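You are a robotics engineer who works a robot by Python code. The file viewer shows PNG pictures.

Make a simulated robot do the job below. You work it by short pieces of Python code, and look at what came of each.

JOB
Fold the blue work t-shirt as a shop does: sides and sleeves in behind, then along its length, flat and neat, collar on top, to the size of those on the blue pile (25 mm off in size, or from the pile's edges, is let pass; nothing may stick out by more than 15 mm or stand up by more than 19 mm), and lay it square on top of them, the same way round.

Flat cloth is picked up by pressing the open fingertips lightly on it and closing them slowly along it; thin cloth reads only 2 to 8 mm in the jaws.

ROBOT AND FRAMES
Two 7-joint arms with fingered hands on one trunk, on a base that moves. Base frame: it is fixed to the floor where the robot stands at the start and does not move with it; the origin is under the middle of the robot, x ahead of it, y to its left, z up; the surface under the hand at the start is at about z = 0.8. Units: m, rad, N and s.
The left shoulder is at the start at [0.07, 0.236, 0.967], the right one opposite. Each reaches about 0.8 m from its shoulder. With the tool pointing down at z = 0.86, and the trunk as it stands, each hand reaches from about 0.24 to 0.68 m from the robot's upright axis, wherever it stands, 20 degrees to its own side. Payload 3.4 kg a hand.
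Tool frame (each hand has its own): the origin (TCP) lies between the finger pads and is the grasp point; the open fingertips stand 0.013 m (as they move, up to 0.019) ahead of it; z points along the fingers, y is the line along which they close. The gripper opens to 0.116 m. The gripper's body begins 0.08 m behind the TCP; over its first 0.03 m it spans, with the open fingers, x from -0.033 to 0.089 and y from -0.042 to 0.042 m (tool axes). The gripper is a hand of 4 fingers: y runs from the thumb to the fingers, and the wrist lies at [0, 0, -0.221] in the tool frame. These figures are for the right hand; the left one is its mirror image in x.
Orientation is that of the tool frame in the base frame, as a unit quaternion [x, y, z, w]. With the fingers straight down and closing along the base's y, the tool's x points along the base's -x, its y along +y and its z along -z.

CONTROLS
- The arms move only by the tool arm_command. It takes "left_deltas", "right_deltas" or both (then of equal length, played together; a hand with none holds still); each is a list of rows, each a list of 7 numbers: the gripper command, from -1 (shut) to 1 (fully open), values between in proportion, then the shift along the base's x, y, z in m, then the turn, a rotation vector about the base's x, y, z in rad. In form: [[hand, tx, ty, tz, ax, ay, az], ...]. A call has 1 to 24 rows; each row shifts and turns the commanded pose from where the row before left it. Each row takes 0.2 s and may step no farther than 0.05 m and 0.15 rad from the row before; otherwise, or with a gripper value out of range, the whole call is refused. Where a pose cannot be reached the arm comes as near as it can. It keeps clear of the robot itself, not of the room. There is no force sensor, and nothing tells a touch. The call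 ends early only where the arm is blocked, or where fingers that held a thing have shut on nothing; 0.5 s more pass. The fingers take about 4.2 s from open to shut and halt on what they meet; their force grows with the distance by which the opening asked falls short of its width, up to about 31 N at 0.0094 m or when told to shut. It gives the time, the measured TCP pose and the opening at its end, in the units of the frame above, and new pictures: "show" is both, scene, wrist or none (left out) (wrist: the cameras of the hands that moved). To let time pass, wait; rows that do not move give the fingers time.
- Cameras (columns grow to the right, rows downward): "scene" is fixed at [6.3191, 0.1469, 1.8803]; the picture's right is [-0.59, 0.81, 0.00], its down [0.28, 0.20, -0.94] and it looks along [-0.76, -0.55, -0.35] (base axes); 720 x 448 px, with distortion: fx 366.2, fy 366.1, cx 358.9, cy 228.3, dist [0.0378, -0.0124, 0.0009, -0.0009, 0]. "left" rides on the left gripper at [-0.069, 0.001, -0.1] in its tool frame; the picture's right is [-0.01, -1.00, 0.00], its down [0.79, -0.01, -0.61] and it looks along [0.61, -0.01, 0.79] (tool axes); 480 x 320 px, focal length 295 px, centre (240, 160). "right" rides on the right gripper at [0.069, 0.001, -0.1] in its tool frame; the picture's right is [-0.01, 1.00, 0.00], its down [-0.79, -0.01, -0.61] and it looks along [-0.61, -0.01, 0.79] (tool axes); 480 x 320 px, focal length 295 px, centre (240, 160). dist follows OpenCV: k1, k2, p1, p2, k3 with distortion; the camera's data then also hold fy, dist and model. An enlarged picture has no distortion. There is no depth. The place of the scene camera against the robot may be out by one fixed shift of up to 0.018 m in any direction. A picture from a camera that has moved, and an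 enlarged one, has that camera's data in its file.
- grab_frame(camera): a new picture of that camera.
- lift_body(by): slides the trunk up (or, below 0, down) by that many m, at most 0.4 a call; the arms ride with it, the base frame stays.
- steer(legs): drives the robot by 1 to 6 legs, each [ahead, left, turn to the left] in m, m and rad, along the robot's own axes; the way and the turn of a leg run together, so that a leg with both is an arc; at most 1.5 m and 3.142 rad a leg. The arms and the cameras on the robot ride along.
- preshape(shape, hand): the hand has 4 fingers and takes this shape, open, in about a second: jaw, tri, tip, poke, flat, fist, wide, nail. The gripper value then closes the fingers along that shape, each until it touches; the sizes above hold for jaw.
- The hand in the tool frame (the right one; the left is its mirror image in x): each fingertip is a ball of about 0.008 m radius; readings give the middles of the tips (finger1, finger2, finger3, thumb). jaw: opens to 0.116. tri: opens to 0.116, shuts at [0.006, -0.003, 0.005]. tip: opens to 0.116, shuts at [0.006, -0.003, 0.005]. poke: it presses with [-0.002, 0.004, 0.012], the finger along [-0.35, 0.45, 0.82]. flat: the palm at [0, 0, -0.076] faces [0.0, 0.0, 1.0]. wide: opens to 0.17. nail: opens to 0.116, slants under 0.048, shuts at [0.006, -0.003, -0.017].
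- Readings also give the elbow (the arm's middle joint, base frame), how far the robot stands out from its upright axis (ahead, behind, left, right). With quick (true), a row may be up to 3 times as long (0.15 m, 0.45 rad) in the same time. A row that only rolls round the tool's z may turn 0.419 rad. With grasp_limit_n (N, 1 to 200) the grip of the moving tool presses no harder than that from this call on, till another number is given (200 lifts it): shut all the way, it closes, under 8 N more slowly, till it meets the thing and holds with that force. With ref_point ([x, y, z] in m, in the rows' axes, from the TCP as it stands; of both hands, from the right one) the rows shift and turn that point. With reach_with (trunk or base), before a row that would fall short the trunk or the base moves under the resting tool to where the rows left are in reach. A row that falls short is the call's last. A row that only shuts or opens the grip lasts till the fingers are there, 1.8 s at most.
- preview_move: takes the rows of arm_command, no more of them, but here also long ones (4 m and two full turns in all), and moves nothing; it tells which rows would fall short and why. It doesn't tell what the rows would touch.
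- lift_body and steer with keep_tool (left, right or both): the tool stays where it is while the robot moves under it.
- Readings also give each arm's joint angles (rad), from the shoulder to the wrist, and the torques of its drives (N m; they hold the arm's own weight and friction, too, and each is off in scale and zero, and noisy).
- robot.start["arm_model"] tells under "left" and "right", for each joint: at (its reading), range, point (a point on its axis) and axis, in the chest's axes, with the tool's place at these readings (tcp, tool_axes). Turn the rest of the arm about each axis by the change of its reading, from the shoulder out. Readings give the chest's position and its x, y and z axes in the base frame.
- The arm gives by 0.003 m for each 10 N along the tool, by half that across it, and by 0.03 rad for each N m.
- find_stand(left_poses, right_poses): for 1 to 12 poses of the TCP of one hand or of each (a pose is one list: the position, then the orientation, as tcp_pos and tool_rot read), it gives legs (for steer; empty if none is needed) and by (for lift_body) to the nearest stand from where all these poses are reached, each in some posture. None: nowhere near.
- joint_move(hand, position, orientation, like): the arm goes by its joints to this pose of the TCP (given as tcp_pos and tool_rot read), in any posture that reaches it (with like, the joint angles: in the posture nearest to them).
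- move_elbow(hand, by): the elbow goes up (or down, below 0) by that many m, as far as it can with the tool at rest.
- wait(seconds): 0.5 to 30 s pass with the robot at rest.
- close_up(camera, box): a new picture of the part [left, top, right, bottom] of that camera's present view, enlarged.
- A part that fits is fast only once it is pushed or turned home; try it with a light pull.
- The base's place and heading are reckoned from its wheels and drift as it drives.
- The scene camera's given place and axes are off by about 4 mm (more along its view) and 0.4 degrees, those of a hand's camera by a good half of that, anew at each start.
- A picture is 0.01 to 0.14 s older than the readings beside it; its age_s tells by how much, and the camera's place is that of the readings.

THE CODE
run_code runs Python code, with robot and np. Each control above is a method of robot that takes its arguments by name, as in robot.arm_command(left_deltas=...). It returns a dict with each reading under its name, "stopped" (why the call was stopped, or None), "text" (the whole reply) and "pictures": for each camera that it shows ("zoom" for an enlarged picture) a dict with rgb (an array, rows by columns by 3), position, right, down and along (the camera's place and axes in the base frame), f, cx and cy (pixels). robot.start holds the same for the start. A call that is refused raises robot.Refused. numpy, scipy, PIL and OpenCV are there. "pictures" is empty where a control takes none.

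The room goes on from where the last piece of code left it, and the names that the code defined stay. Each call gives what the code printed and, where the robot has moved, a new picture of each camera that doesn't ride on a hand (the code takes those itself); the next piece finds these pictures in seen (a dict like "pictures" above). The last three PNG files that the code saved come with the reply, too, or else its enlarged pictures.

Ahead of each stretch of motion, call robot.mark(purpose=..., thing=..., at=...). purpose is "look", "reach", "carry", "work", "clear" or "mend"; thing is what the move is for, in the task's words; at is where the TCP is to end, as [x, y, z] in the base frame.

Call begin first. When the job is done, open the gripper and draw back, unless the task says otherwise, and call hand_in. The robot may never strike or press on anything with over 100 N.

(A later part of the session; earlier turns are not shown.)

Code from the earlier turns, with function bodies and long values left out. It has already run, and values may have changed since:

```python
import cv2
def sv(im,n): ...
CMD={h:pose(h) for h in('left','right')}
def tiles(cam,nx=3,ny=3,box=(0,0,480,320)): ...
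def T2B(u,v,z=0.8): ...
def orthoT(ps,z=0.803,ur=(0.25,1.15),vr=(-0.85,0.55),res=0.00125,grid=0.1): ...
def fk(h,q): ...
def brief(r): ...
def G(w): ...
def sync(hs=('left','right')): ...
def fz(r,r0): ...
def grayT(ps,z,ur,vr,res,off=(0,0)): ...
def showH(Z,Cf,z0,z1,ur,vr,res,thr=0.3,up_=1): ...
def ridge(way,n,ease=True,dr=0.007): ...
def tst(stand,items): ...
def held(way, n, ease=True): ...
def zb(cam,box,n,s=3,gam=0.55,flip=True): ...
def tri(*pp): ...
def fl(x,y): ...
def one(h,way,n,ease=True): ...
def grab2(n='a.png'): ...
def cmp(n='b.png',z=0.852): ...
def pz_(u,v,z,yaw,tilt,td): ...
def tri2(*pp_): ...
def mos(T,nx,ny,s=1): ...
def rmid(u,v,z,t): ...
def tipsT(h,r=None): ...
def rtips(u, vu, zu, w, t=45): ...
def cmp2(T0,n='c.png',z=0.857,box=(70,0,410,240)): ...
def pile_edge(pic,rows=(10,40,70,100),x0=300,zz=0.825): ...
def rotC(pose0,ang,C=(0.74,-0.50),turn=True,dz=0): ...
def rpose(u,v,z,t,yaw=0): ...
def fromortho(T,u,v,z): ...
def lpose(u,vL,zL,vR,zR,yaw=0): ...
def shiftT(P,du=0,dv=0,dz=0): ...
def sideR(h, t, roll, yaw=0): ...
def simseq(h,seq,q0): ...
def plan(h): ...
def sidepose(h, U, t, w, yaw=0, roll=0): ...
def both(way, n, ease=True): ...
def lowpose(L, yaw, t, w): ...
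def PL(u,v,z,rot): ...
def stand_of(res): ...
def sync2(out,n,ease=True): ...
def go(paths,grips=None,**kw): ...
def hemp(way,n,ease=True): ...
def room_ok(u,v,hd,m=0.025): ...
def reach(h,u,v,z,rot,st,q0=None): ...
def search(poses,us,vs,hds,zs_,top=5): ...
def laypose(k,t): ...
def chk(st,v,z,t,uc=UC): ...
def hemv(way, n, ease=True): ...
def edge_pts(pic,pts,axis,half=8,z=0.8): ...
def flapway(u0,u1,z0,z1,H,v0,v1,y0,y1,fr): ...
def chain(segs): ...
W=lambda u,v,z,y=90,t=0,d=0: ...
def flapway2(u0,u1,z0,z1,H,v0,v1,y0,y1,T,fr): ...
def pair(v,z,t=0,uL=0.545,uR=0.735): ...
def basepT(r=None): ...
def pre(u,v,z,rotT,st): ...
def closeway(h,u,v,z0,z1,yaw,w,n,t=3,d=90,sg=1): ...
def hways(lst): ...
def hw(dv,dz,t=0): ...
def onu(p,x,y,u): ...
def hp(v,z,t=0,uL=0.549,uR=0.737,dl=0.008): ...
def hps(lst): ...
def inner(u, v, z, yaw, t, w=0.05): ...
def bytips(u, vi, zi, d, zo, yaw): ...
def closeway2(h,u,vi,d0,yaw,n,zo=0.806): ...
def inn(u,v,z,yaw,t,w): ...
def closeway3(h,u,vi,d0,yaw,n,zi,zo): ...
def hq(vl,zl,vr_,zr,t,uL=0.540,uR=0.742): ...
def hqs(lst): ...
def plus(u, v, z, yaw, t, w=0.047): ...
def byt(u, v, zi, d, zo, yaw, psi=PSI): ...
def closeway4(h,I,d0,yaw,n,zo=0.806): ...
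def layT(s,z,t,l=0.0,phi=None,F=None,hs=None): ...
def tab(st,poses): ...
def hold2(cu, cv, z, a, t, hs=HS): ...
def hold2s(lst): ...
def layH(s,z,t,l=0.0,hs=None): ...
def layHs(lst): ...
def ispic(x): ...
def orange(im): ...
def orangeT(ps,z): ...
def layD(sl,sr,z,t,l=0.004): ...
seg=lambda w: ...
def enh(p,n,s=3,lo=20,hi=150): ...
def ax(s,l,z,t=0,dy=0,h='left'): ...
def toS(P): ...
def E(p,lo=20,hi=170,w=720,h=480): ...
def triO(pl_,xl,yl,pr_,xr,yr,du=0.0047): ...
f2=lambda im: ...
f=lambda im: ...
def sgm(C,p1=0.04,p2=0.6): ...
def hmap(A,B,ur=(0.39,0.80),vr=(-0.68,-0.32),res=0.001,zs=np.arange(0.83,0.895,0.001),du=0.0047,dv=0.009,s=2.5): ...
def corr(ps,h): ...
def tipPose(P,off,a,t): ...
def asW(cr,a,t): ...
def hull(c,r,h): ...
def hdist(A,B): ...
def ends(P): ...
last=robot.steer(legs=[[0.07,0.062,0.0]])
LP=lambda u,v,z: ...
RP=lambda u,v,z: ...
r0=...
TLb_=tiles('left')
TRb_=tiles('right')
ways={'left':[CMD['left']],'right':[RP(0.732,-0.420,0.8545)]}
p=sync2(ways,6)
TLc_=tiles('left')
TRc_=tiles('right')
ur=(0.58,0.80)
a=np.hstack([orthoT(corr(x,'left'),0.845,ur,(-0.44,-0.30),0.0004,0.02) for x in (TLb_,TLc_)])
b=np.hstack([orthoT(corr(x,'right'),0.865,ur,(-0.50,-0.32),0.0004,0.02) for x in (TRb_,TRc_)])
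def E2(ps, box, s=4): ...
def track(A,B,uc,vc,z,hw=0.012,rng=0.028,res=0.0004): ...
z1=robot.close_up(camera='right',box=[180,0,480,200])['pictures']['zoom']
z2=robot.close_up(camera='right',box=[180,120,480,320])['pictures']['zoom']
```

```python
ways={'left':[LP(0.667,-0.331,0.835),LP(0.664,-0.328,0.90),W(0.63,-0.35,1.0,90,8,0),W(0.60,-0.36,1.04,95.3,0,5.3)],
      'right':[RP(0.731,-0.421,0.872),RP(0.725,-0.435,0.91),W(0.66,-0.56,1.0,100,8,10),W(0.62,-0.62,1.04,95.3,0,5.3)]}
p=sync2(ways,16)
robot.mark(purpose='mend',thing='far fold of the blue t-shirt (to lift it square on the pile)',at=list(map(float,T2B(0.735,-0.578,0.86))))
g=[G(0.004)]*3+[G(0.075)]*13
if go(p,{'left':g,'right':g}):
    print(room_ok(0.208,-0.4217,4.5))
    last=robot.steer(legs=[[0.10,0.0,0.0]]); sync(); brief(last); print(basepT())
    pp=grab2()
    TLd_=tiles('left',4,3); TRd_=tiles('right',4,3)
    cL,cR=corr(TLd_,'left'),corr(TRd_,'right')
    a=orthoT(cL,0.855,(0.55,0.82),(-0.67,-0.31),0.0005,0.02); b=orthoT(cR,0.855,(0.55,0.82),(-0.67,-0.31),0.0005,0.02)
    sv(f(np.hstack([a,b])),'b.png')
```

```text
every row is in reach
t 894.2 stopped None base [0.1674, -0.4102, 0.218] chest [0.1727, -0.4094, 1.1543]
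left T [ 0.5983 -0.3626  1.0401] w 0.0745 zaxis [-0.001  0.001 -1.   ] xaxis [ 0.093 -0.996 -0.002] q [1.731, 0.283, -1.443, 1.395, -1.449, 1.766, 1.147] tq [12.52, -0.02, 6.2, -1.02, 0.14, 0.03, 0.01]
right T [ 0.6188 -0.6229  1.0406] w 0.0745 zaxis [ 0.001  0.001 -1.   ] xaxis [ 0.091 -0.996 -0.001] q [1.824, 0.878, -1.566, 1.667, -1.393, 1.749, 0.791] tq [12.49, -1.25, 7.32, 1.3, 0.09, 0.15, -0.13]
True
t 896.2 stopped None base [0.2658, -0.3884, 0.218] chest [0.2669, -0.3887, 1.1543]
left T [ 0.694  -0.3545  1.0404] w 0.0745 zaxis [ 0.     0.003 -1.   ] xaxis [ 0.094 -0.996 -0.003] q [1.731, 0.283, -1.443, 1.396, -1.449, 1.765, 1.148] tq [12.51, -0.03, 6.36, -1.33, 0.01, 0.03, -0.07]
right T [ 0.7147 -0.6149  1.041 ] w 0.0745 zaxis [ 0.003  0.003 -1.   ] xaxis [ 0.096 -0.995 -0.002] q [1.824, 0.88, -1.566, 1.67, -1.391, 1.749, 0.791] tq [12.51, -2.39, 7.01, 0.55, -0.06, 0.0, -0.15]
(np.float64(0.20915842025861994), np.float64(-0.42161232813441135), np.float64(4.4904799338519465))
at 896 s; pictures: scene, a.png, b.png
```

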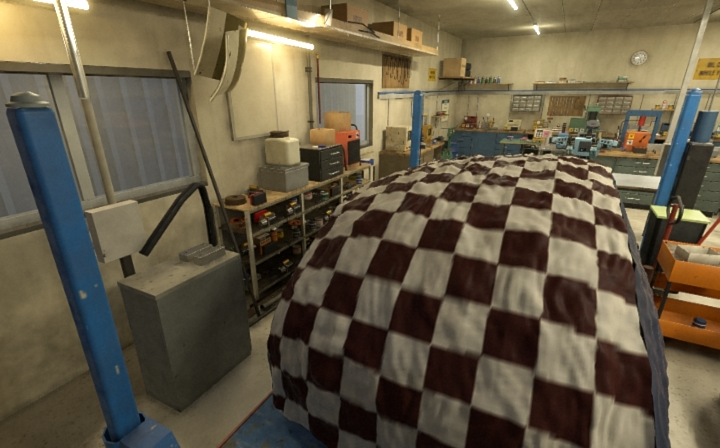

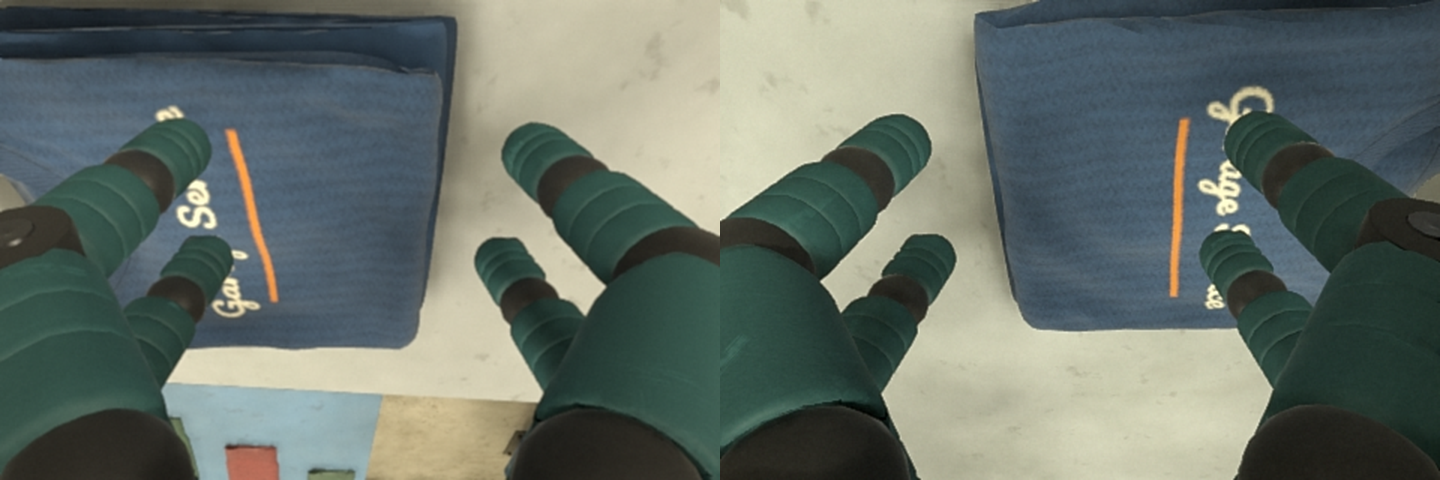

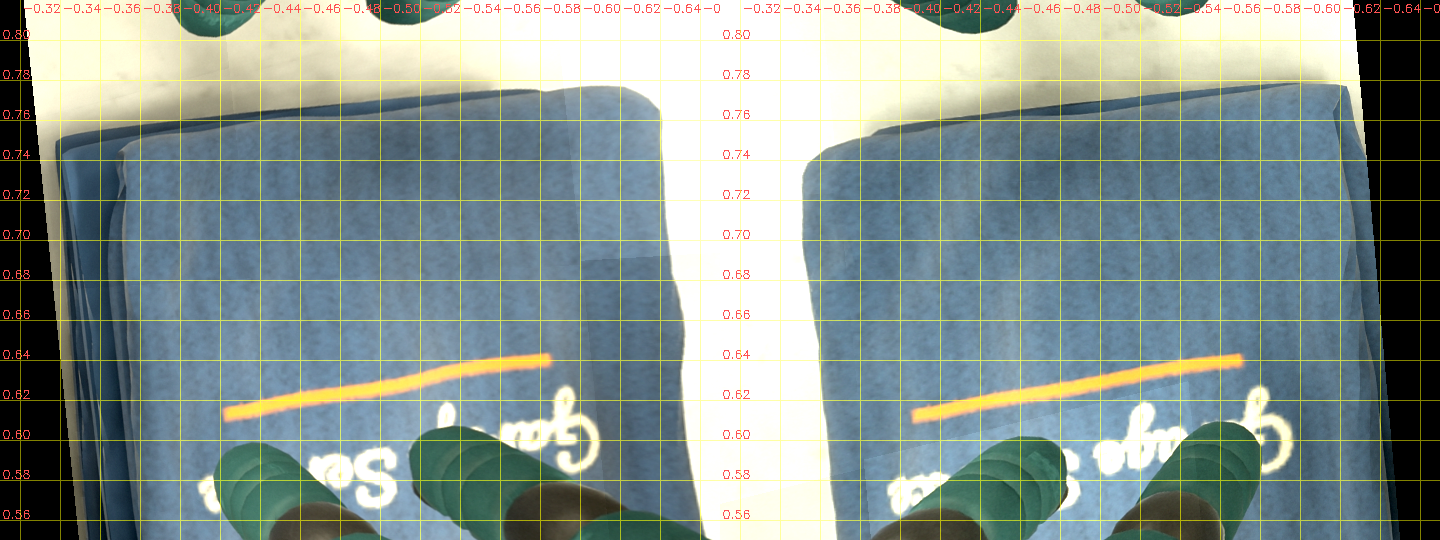

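```python
AF=6.9; eF=np.array([np.cos(np.radians(AF)),np.sin(np.radians(AF))]); nF=np.array([-eF[1],eF[0]])
EL=np.array([0.753,-0.405]); ER=np.array([0.7745,-0.578])
def FP(sl,sr,z,t,l=0.0,lr=None):
    a=AF+np.degrees(np.arctan2(sr-sl,0.174))
    return {'left':W(*(EL+sl*eF+l*nF),z,a+90,t,a),'right':W(*(ER+sr*eF+(l if lr is None else lr)*nF),z,a+90,t,a)}
def FPs(lst):
    ws=[FP(*x) for x in lst]; return {h:[w[h] for w in ws] for h in('left','right')}
p=sync2(FPs([(-0.02,-0.02,0.93,-3),(-0.017,-0.017,0.885,-5)]),10)
robot.mark(purpose='reach',thing='far fold of the blue t-shirt',at=list(map(float,FP(-0.017,-0.017,0.858,-5)['right'][0])))
if go(p,{'left':G(0.046),'right':G(0.046)}):
    r0=last
    p=sync2(FPs([(-0.017,-0.017,0.858,-5)]),4); go(p)
    print(tipsT('left'),tipsT('right'),fz(last,r0))
    pp=grab2()
    TLe_=tiles('left'); TRe_=tiles('right')
```

```text
every row is in reach
t 899.6 stopped None base [0.2658, -0.3884, 0.218] chest [0.268, -0.3886, 1.1543]
left T [ 0.7373 -0.4069  0.8849] w 0.0468 zaxis [-0.083 -0.009 -0.996] xaxis [ 0.117 -0.993 -0.001] q [1.482, -0.03, -1.59, 0.904, -1.564, 1.548, 0.969] tq [13.82, -0.76, 5.23, -0.41, 0.18, 0.11, -0.05]
right T [ 0.7583 -0.5791  0.8845] w 0.0461 zaxis [-0.086 -0.015 -0.996] xaxis [ 0.12  -0.993  0.004] q [1.539, 0.639, -1.672, 1.356, -1.52, 1.517, 0.675] tq [15.14, -0.92, 6.96, 1.98, 0.08, 0.12, -0.1]
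every row is in reach
t 901.0 stopped None base [0.2658, -0.3884, 0.218] chest [0.2676, -0.3888, 1.1544]
left T [ 0.7366 -0.4071  0.8594] w 0.0468 zaxis [-0.083 -0.009 -0.996] xaxis [ 0.117 -0.993 -0.001] q [1.44, -0.042, -1.613, 0.874, -1.583, 1.506, 0.953] tq [12.21, -1.07, 4.6, -0.52, 0.16, 0.13, -0.02]
right T [ 0.758  -0.5788  0.8588] w 0.0464 zaxis [-0.088 -0.013 -0.996] xaxis [ 0.123 -0.992  0.003] q [1.496, 0.625, -1.686, 1.333, -1.543, 1.471, 0.667] tq [13.78, -0.26, 6.43, 2.34, 0.17, -0.02, -0.13]
[[ 0.7031 -0.3922  0.858 ]
 [ 0.707  -0.4294  0.8572]
 [ 0.7695 -0.4219  0.8525]
 [ 0.7649 -0.3845  0.8536]] [[ 0.7295 -0.6018  0.8571]
 [ 0.7245 -0.564   0.856 ]
 [ 0.7859 -0.5566  0.8509]
 [ 0.7901 -0.5941  0.8517]] {'left': 3.3, 'right': 2.6}
at 901 s; pictures: scene, a.png
```

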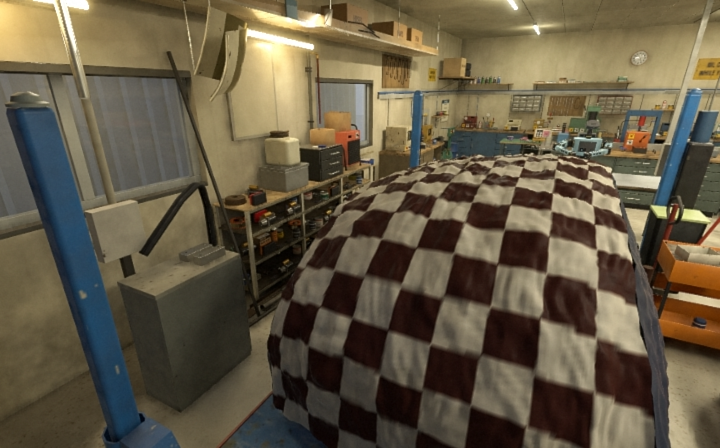

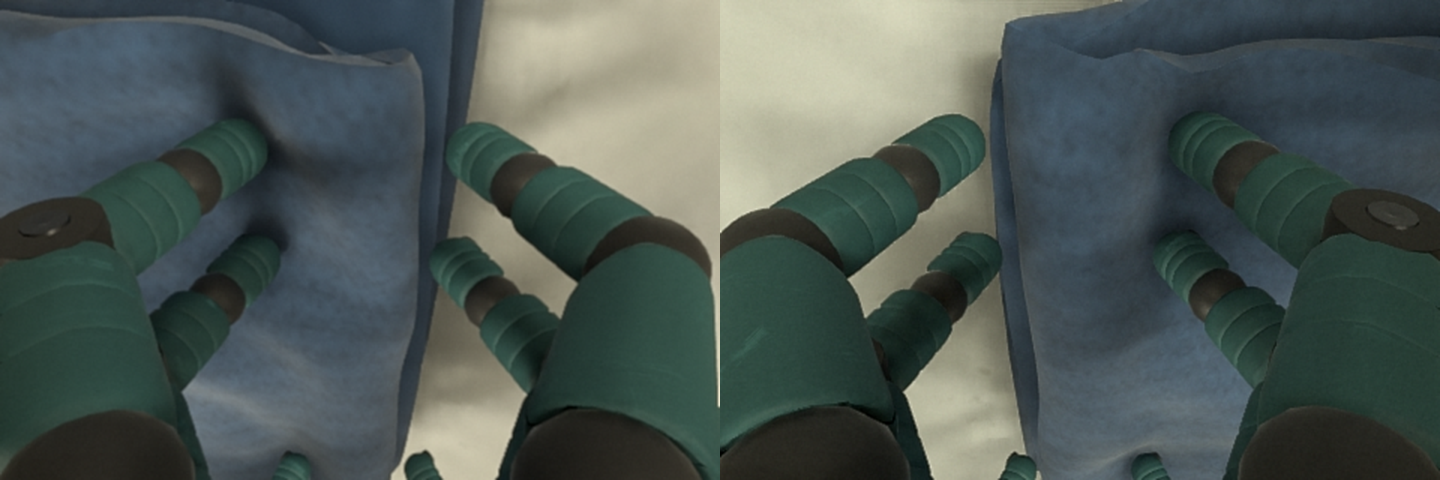

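```python
robot.mark(purpose='work',thing='far fold of the blue t-shirt (pinch)',at=list(map(float,FP(-0.03,-0.03,0.86,-2)['right'][0])))
p=chain([(FPs([(-0.018,-0.018,0.8575,-6)]),2,False),(FPs([(-0.031,-0.031,0.86,-2)]),7,False),(FPs([(-0.031,-0.031,0.8605,-1)]),3,False)])
n=len(p['left'])-1
g=[max(-1.0,G(x)) if x>0 else -1.0 for x in 0.046-0.0056*np.arange(1,n+1)]
go(p,{'left':g,'right':g},grasp_limit_n=14)
print(tipsT('left'),tipsT('right'),last['left_fingertips'],last['right_fingertips'],fz(last,r0))
pp=grab2()
```

```text
every row is in reach
t 904.4 stopped None base [0.2658, -0.3884, 0.218] chest [0.2665, -0.3888, 1.1543]
left T [ 0.7226 -0.4086  0.8638] w 0.0014 zaxis [-0.021 -0.004 -1.   ] xaxis [ 0.121 -0.993  0.001] q [1.456, 0.045, -1.628, 1.089, -1.625, 1.47, 1.087] tq [10.7, -0.33, 4.08, -0.85, -0.02, 0.31, -0.1]
right T [ 0.7442 -0.5802  0.8632] w 0.0061 zaxis [-0.014  0.    -1.   ] xaxis [ 0.121 -0.993 -0.002] q [1.506, 0.721, -1.689, 1.513, -1.602, 1.415, 0.756] tq [11.94, 0.25, 5.81, 2.15, -0.17, 0.19, -0.13]
[[ 0.708  -0.3915  0.8587]
 [ 0.7156 -0.4281  0.8594]
 [ 0.7351 -0.4262  0.8586]
 [ 0.7286 -0.3889  0.8582]] [[ 0.7313 -0.6008  0.8591]
 [ 0.7225 -0.5636  0.86  ]
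 [ 0.7426 -0.5623  0.8603]
 [ 0.7519 -0.5985  0.8589]] [[-0.0188, 0.0123, 0.0053], [0.0185, 0.0092, 0.0046], [0.0189, -0.0104, 0.005], [-0.0189, -0.0085, 0.0054]] [[0.0189, 0.0152, 0.0043], [-0.0191, 0.0195, 0.0035], [-0.018, -0.0006, 0.0029], [0.0191, -0.0055, 0.0042]] {'left': 6.2, 'right': 5.9}
at 904 s; pictures: scene, a.png
```

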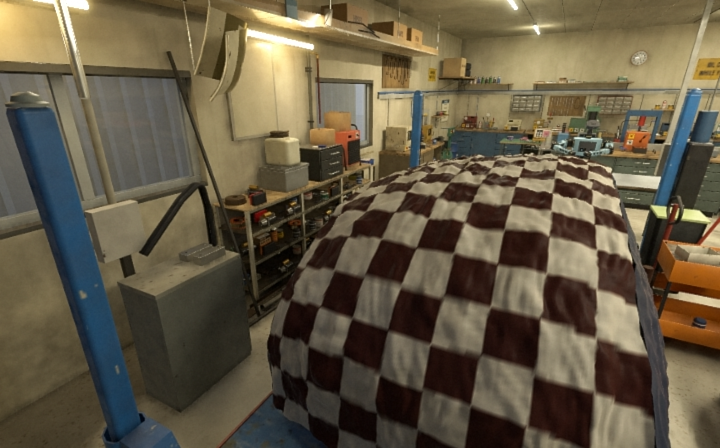

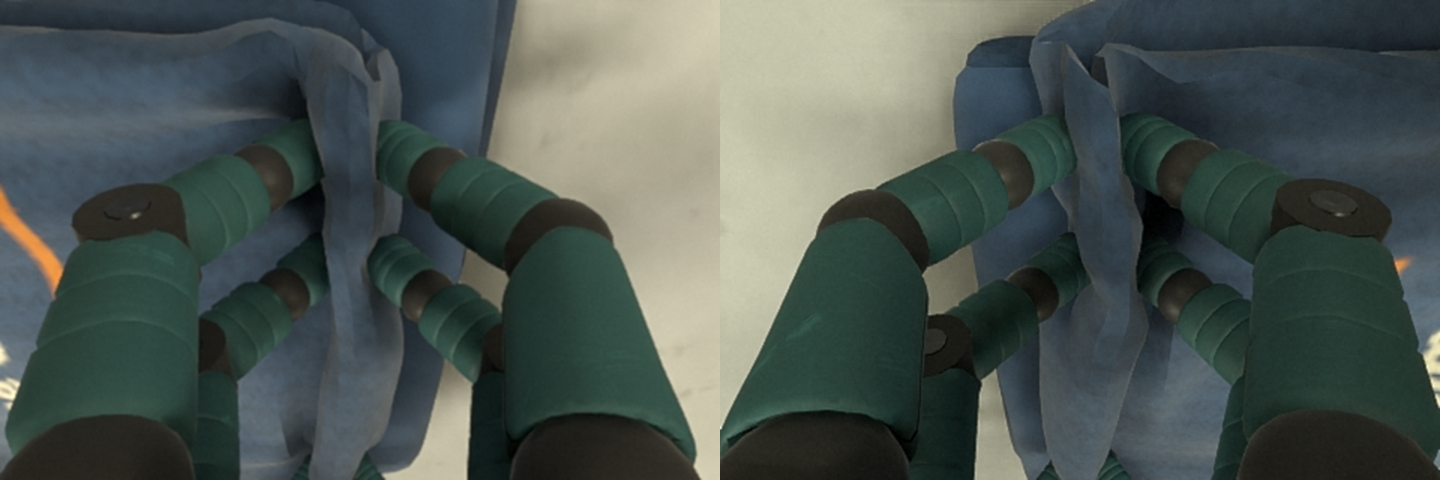

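```python
TLf_=tiles('left'); TRf_=tiles('right')
p=sync2(FPs([(-0.031,-0.031,0.875,-1),(-0.033,-0.031,0.905,0,0.004)]),5)
robot.mark(purpose='carry',thing='far fold of the blue t-shirt (square on the pile)',at=list(map(float,FP(-0.02,-0.02,0.865,0,0.024)['right'][0])))
go(p)
pp=grab2()
TLg_=tiles('left'); TRg_=tiles('right')
ur=(0.62,0.80)
a=np.hstack([orthoT(corr(x,'left'),0.833,ur,(-0.46,-0.32),0.0004,0.02) for x in (TLf_,TLg_)])
b=np.hstack([orthoT(corr(x,'right'),0.833,ur,(-0.66,-0.52),0.0004,0.02) for x in (TRf_,TRg_)])
sv(f(np.hstack([a,b])),'b.png')
```

```text
every row is in reach
t 906.2 stopped None base [0.2658, -0.3884, 0.218] chest [0.2677, -0.3887, 1.1548]
left T [ 0.7207 -0.405   0.9054] w 0.0014 zaxis [-0.006 -0.003 -1.   ] xaxis [ 0.128 -0.992  0.002] q [1.525, 0.087, -1.592, 1.173, -1.599, 1.529, 1.136] tq [13.65, -0.53, 6.09, -1.03, 0.0, 0.09, -0.06]
right T [ 0.7435 -0.5768  0.905 ] w 0.0061 zaxis [-0.006 -0.003 -1.   ] xaxis [ 0.131 -0.991  0.002] q [1.592, 0.735, -1.679, 1.555, -1.555, 1.48, 0.77] tq [15.06, -1.14, 7.54, 1.25, -0.02, 0.18, -0.16]
at 907 s; pictures: scene, a.png, b.png
```

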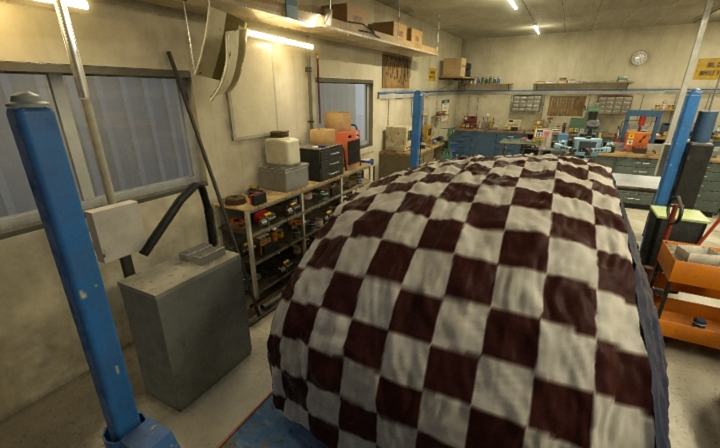

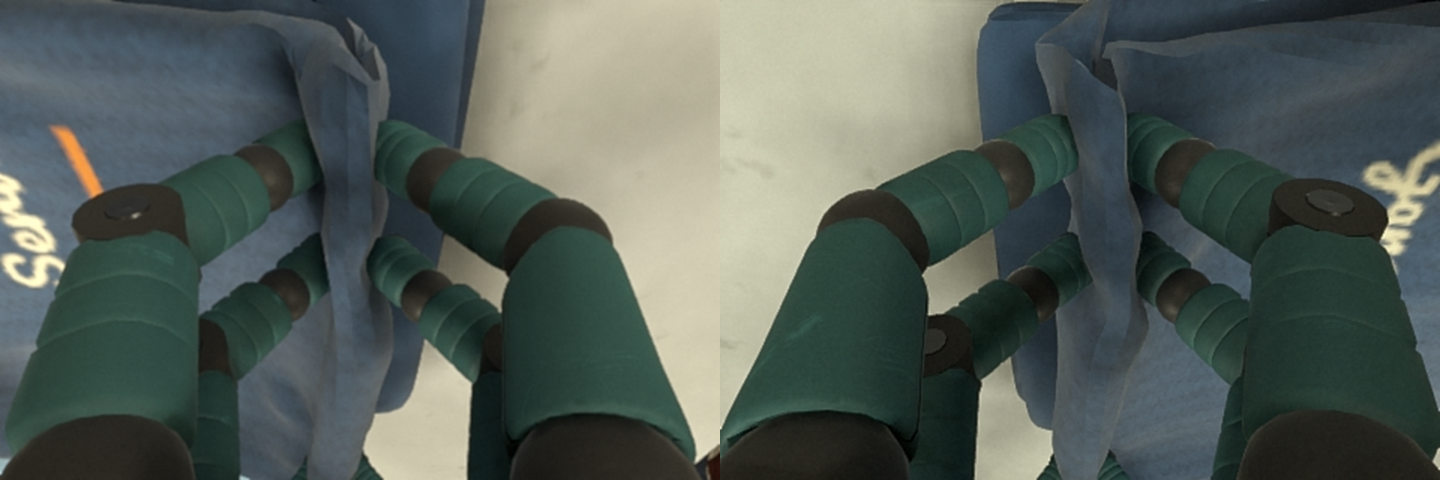

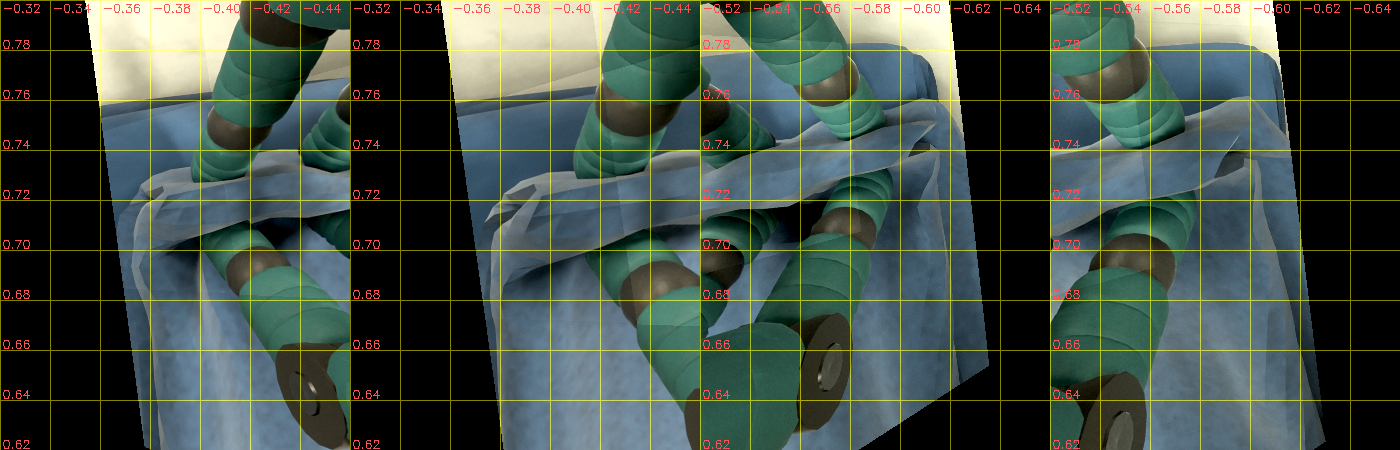

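```python
p=sync2(FPs([(-0.040,-0.037,0.922,0,0.018),(-0.042,-0.038,0.924,0,0.031),(-0.034,-0.030,0.895,0,0.028),(-0.030,-0.026,0.872,0,0.022)]),12)
go(p)
pp=grab2()
TLh_=tiles('left'); TRh_=tiles('right')
ur=(0.60,0.80)
a=np.hstack([orthoT(corr(x,'left'),0.845,ur,(-0.46,-0.32),0.0004,0.02) for x in (TLf_,TLh_)])
b=np.hstack([orthoT(corr(x,'right'),0.845,ur,(-0.66,-0.52),0.0004,0.02) for x in (TRf_,TRh_)])
sv(f(np.hstack([a,b])),'b.png')
```

```text
every row is in reach
t 909.5 stopped None base [0.2658, -0.3884, 0.218] chest [0.2676, -0.3883, 1.1548]
left T [ 0.721  -0.3866  0.873 ] w 0.0014 zaxis [ 0.     0.003 -1.   ] xaxis [ 0.137 -0.991 -0.003] q [1.477, 0.14, -1.625, 1.211, -1.639, 1.475, 1.136] tq [12.06, 0.08, 5.64, 0.27, 0.12, -0.05, 0.06]
right T [ 0.7466 -0.5575  0.8733] w 0.0061 zaxis [-0.     0.003 -1.   ] xaxis [ 0.144 -0.99  -0.003] q [1.529, 0.67, -1.691, 1.508, -1.595, 1.421, 0.778] tq [13.39, -0.05, 6.28, 2.32, 0.11, 0.21, -0.08]
at 910 s; pictures: scene, a.png, b.png
```

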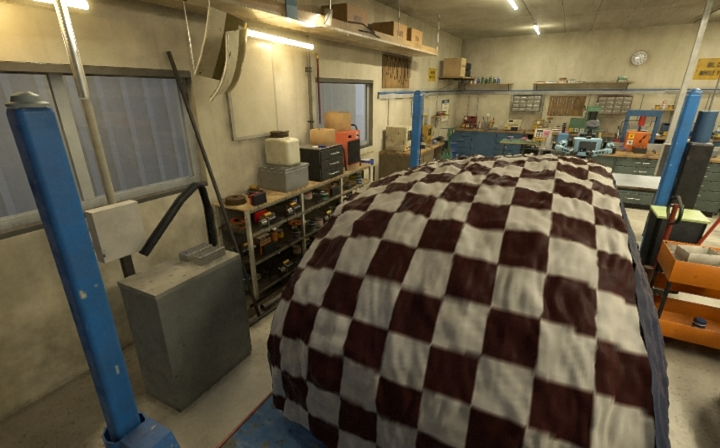

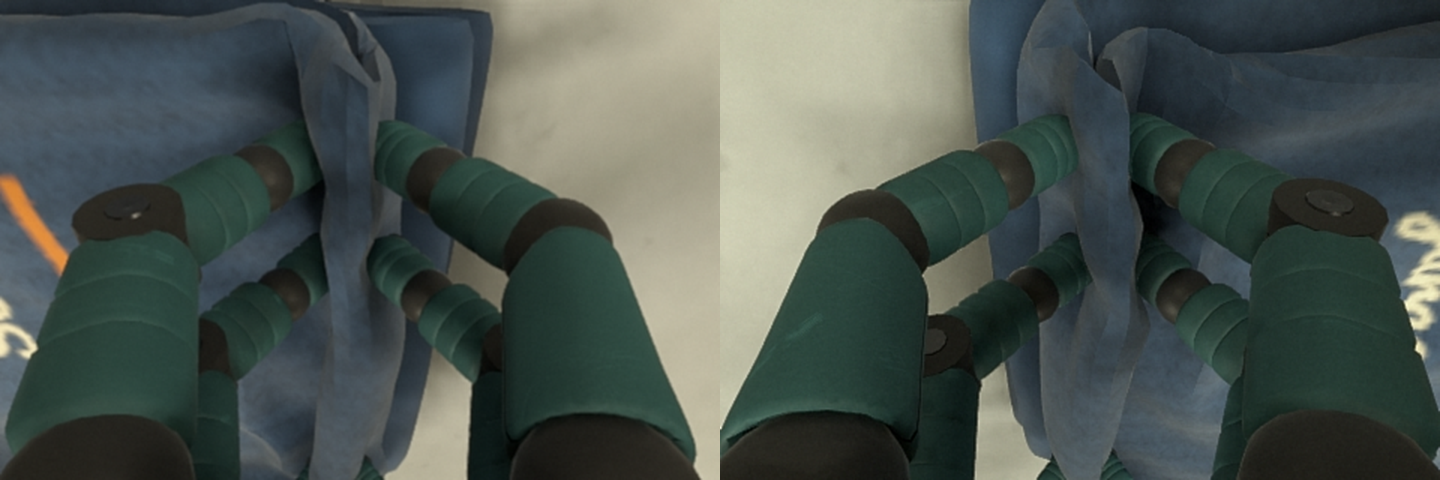

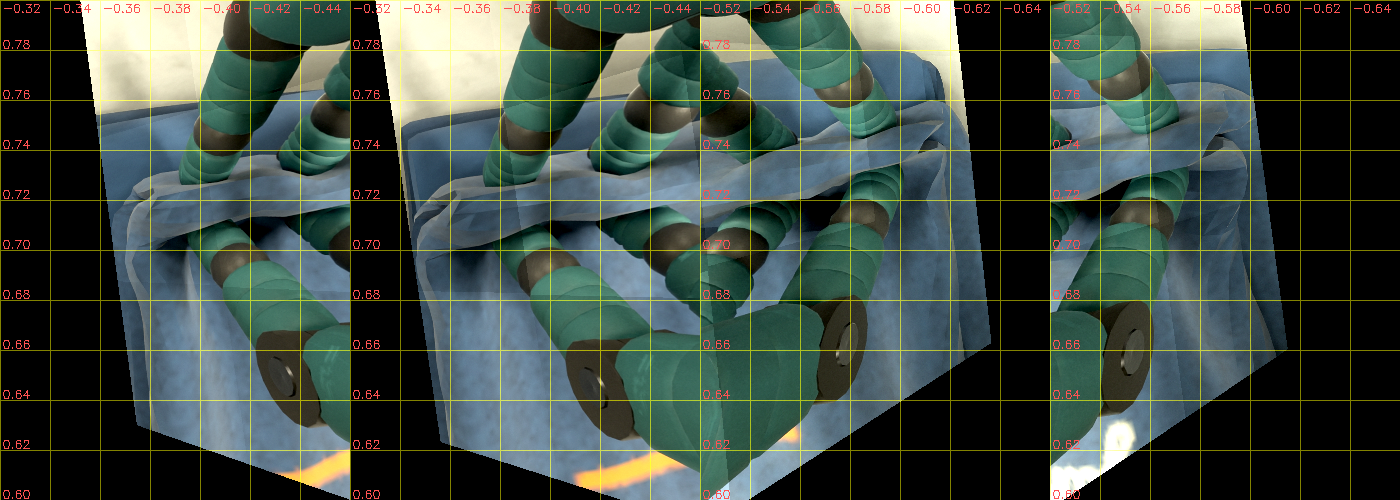

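```python
zs_l=[robot.close_up(camera='left',box=b)['pictures']['zoom'] for b in ([0,0,170,60],[170,0,340,60])]
zs_r=[robot.close_up(camera='right',box=b)['pictures']['zoom'] for b in ([150,0,315,60],[315,0,480,60])]
def E3(p):
    im=cv2.resize(p['rgb'],(720,int(720*p['rgb'].shape[0]/p['rgb'].shape[1])),interpolation=cv2.INTER_CUBIC).astype(np.float32)
    return (np.clip((im-15)/125,0,1)**0.85*255).astype(np.uint8)
print([p_['rgb'].shape for p_ in zs_l+zs_r])
sv(np.vstack([np.hstack([E3(x) for x in zs_l]),np.hstack([E3(x) for x in zs_r])]),'a.png')
```

```text
[(320, 480, 3), (320, 480, 3), (320, 480, 3), (320, 480, 3)]
at 914 s; pictures: a.png
```

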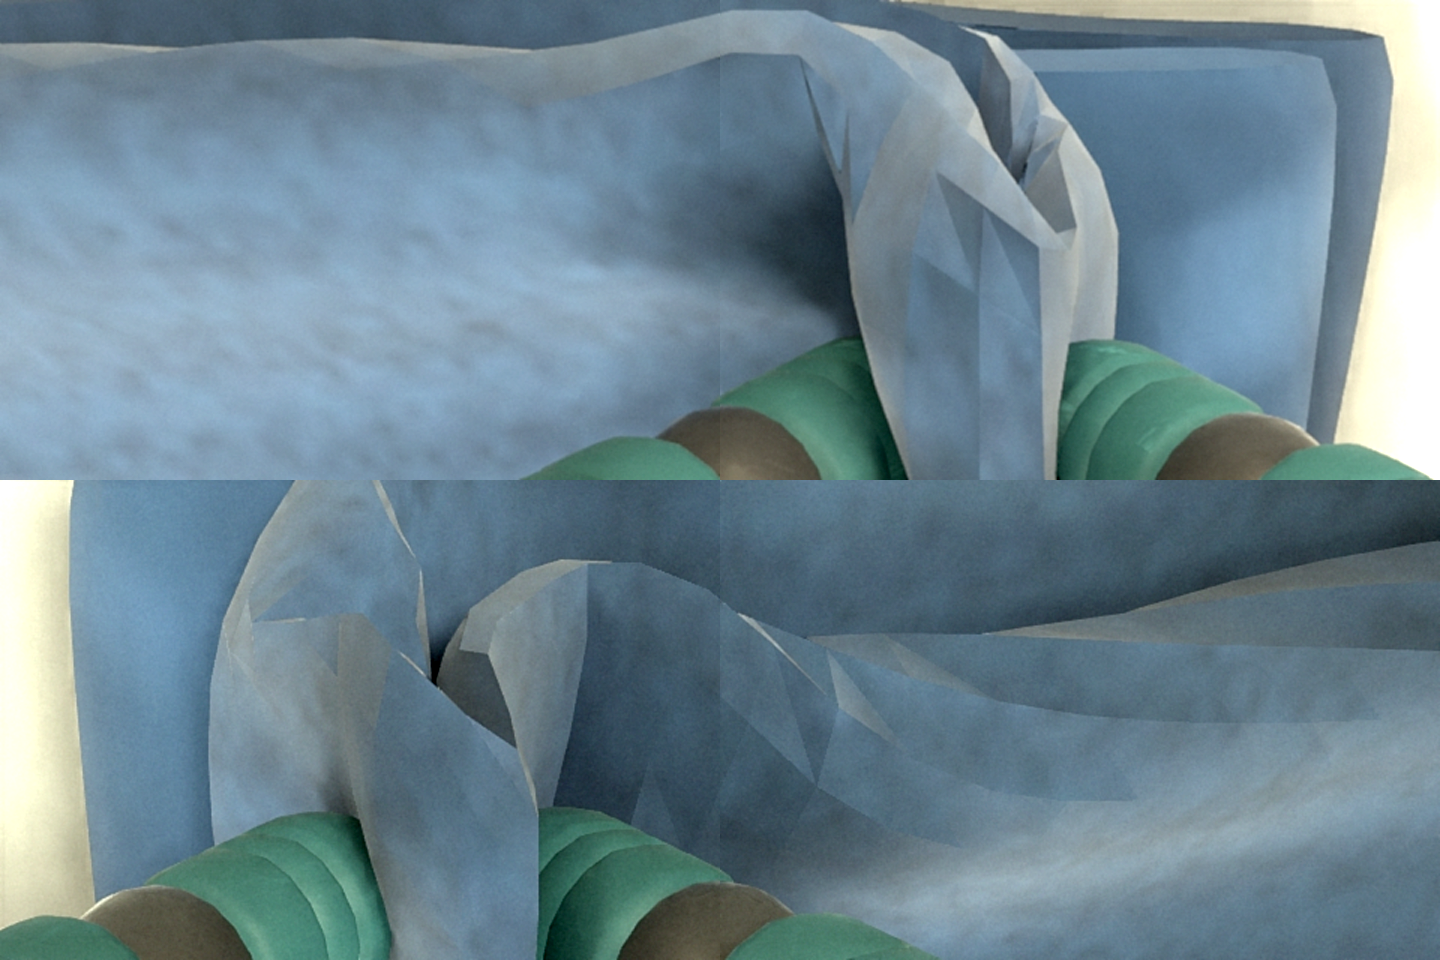

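```python
robot.mark(purpose='work',thing='far fold of the blue t-shirt (let go and smooth flat)',at=list(map(float,FP(0.02,0.02,0.865,2,0.021)['right'][0])))
p=chain([(FPs([(-0.030,-0.026,0.866,0,0.021)]),3,False),(FPs([(-0.016,-0.014,0.865,1,0.021)]),6,False)])
n=len(p['left'])-1
g=[G(x) for x in np.minimum(0.04,0.008+0.0056*np.arange(1,n+1))]
go(p,{'left':g,'right':g},grasp_limit_n=200)
print(tipsT('left'),tipsT('right'))
pp=grab2()
```

```text
every row is in reach
t 917.0 stopped None base [0.2658, -0.3884, 0.218] chest [0.2676, -0.3884, 1.1548]
left T [ 0.7351 -0.3855  0.8658] w 0.0396 zaxis [ 0.014  0.006 -1.   ] xaxis [ 0.128 -0.992 -0.004] q [1.466, 0.108, -1.634, 1.136, -1.653, 1.452, 1.082] tq [13.11, -0.42, 5.57, -0.2, -0.09, 0.0, -0.02]
right T [ 0.7588 -0.558   0.8647] w 0.0389 zaxis [ 0.016  0.004 -1.   ] xaxis [ 0.134 -0.991 -0.002] q [1.513, 0.646, -1.693, 1.452, -1.611, 1.395, 0.759] tq [14.14, 0.06, 6.69, 2.08, -0.25, -0.08, -0.07]
[[ 0.7044 -0.3697  0.8606]
 [ 0.7099 -0.4085  0.8593]
 [ 0.7658 -0.4007  0.861 ]
 [ 0.7604 -0.3637  0.8616]] [[ 0.7337 -0.5814  0.8589]
 [ 0.7286 -0.5432  0.8594]
 [ 0.7847 -0.5353  0.8601]
 [ 0.7885 -0.5725  0.8605]]
at 917 s; pictures: scene, a.png
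```

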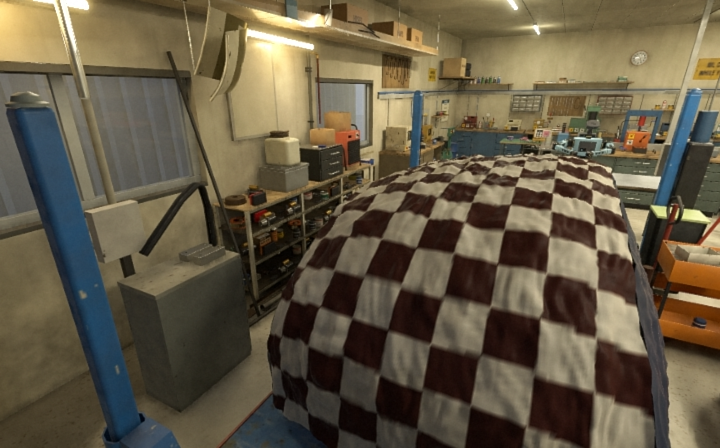

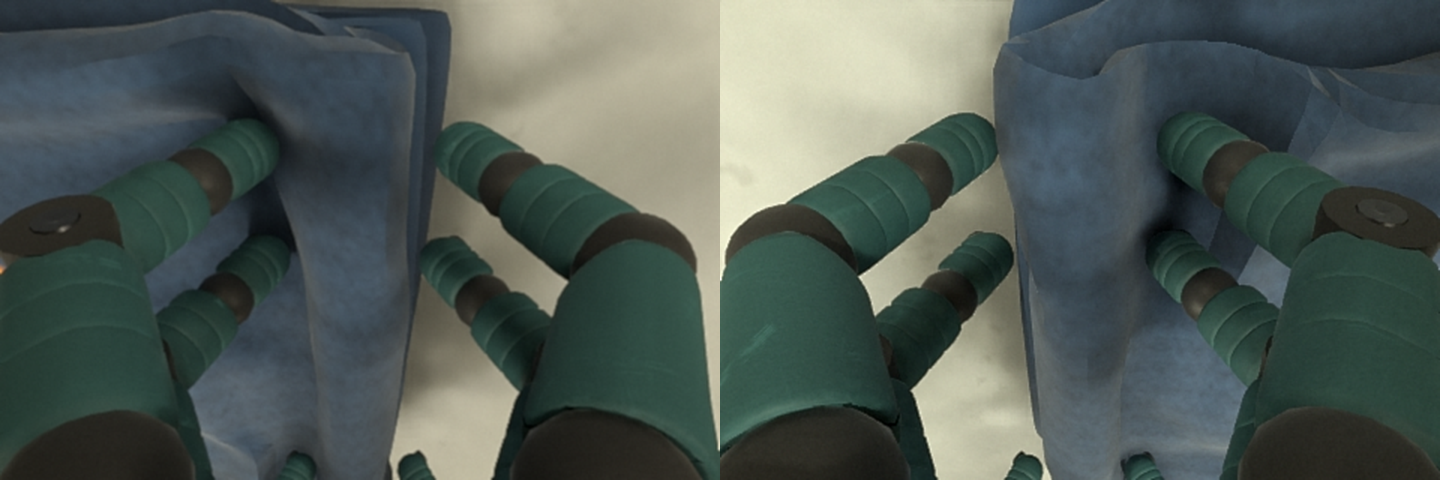

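```python
w2={'left':[W(0.764,-0.379,0.90,97,5,7),W(0.69,-0.35,1.03,97,4,7),W(0.585,-0.325,1.11,97.3,2,7)],
    'right':[W(0.786,-0.556,0.90,97,5,7),W(0.70,-0.61,1.03,97,4,7),W(0.625,-0.665,1.11,97.3,2,7)]}
p=sync2(FPs([(0.002,0.002,0.8645,3,0.021),(0.014,0.013,0.864,4,0.021)]),6)
if go(p):
    print(tipsT('left'),tipsT('right'))
    p=sync2(w2,16)
    robot.mark(purpose='clear',thing='folded blue work t-shirt on the pile',at=list(map(float,p['right'][-1][0])))
    g=[G(0.04)]*2+[1.0]*14
    go(p,{'left':g,'right':g})
    pp=grab2()
    TL1=tiles('left',4,3); TR1=tiles('right',4,3)
    cL,cR=corr(TL1,'left'),corr(TR1,'right')
    a=orthoT(cL,0.86,(0.35,0.85),(-0.72,-0.28),0.0006,0.05); b=orthoT(cR,0.86,(0.35,0.85),(-0.72,-0.28),0.0006,0.05)
    sv(f(np.hstack([a,b])),'b.png')
    ur=(0.39,0.80)
    ims=[orthoT(cL,0.85,ur,(-0.43,-0.31),0.0004,0.02),orthoT(cR,0.867,ur,(-0.43,-0.31),0.0004,0.02),orthoT(cL,0.867,ur,(-0.69,-0.57),0.0004,0.02),orthoT(cR,0.85,ur,(-0.69,-0.57),0.0004,0.02)]
    sv(f(np.hstack(ims)),'c.png')
```

```text
every row is in reach
t 919.1 stopped None base [0.2658, -0.3884, 0.218] chest [0.2668, -0.3886, 1.1548]
left T [ 0.7642 -0.3829  0.865 ] w 0.0396 zaxis [ 0.062  0.008 -0.998] xaxis [ 0.116 -0.993 -0.   ] q [1.466, 0.052, -1.637, 0.993, -1.674, 1.417, 0.991] tq [13.52, -0.67, 5.0, -0.91, -0.27, -0.29, -0.02]
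right T [ 0.7842 -0.5547  0.864 ] w 0.0389 zaxis [ 0.068  0.013 -0.998] xaxis [ 0.118 -0.993 -0.005] q [1.504, 0.602, -1.686, 1.365, -1.639, 1.353, 0.738] tq [14.66, -0.12, 6.71, 1.65, -0.42, -0.46, -0.11]
[[ 0.7338 -0.3682  0.8582]
 [ 0.7383 -0.4055  0.8584]
 [ 0.7949 -0.3985  0.8617]
 [ 0.79   -0.3615  0.8621]] [[ 0.7577 -0.5773  0.8573]
 [ 0.7533 -0.5393  0.8573]
 [ 0.8106 -0.5323  0.861 ]
 [ 0.8139 -0.5696  0.8612]]
every row is in reach
t 923.0 stopped None base [0.2658, -0.3884, 0.218] chest [0.2668, -0.3887, 1.154]
left T [ 0.5861 -0.3246  1.1102] w 0.1159 zaxis [ 0.035  0.004 -0.999] xaxis [ 0.128 -0.992  0.001] q [1.976, 0.536, -1.436, 1.861, -1.168, 1.78, 1.436] tq [9.53, 0.46, 6.26, -2.17, 0.15, 0.0, -0.03]
right T [ 0.6258 -0.6648  1.1096] w 0.1159 zaxis [ 0.037  0.008 -0.999] xaxis [ 0.125 -0.992 -0.004] q [1.955, 1.166, -1.422, 1.981, -1.241, 1.932, 0.843] tq [9.44, -3.46, 6.23, -0.18, 0.05, 0.14, -0.09]
at 923 s; pictures: scene, a.png, b.png, c.png
```

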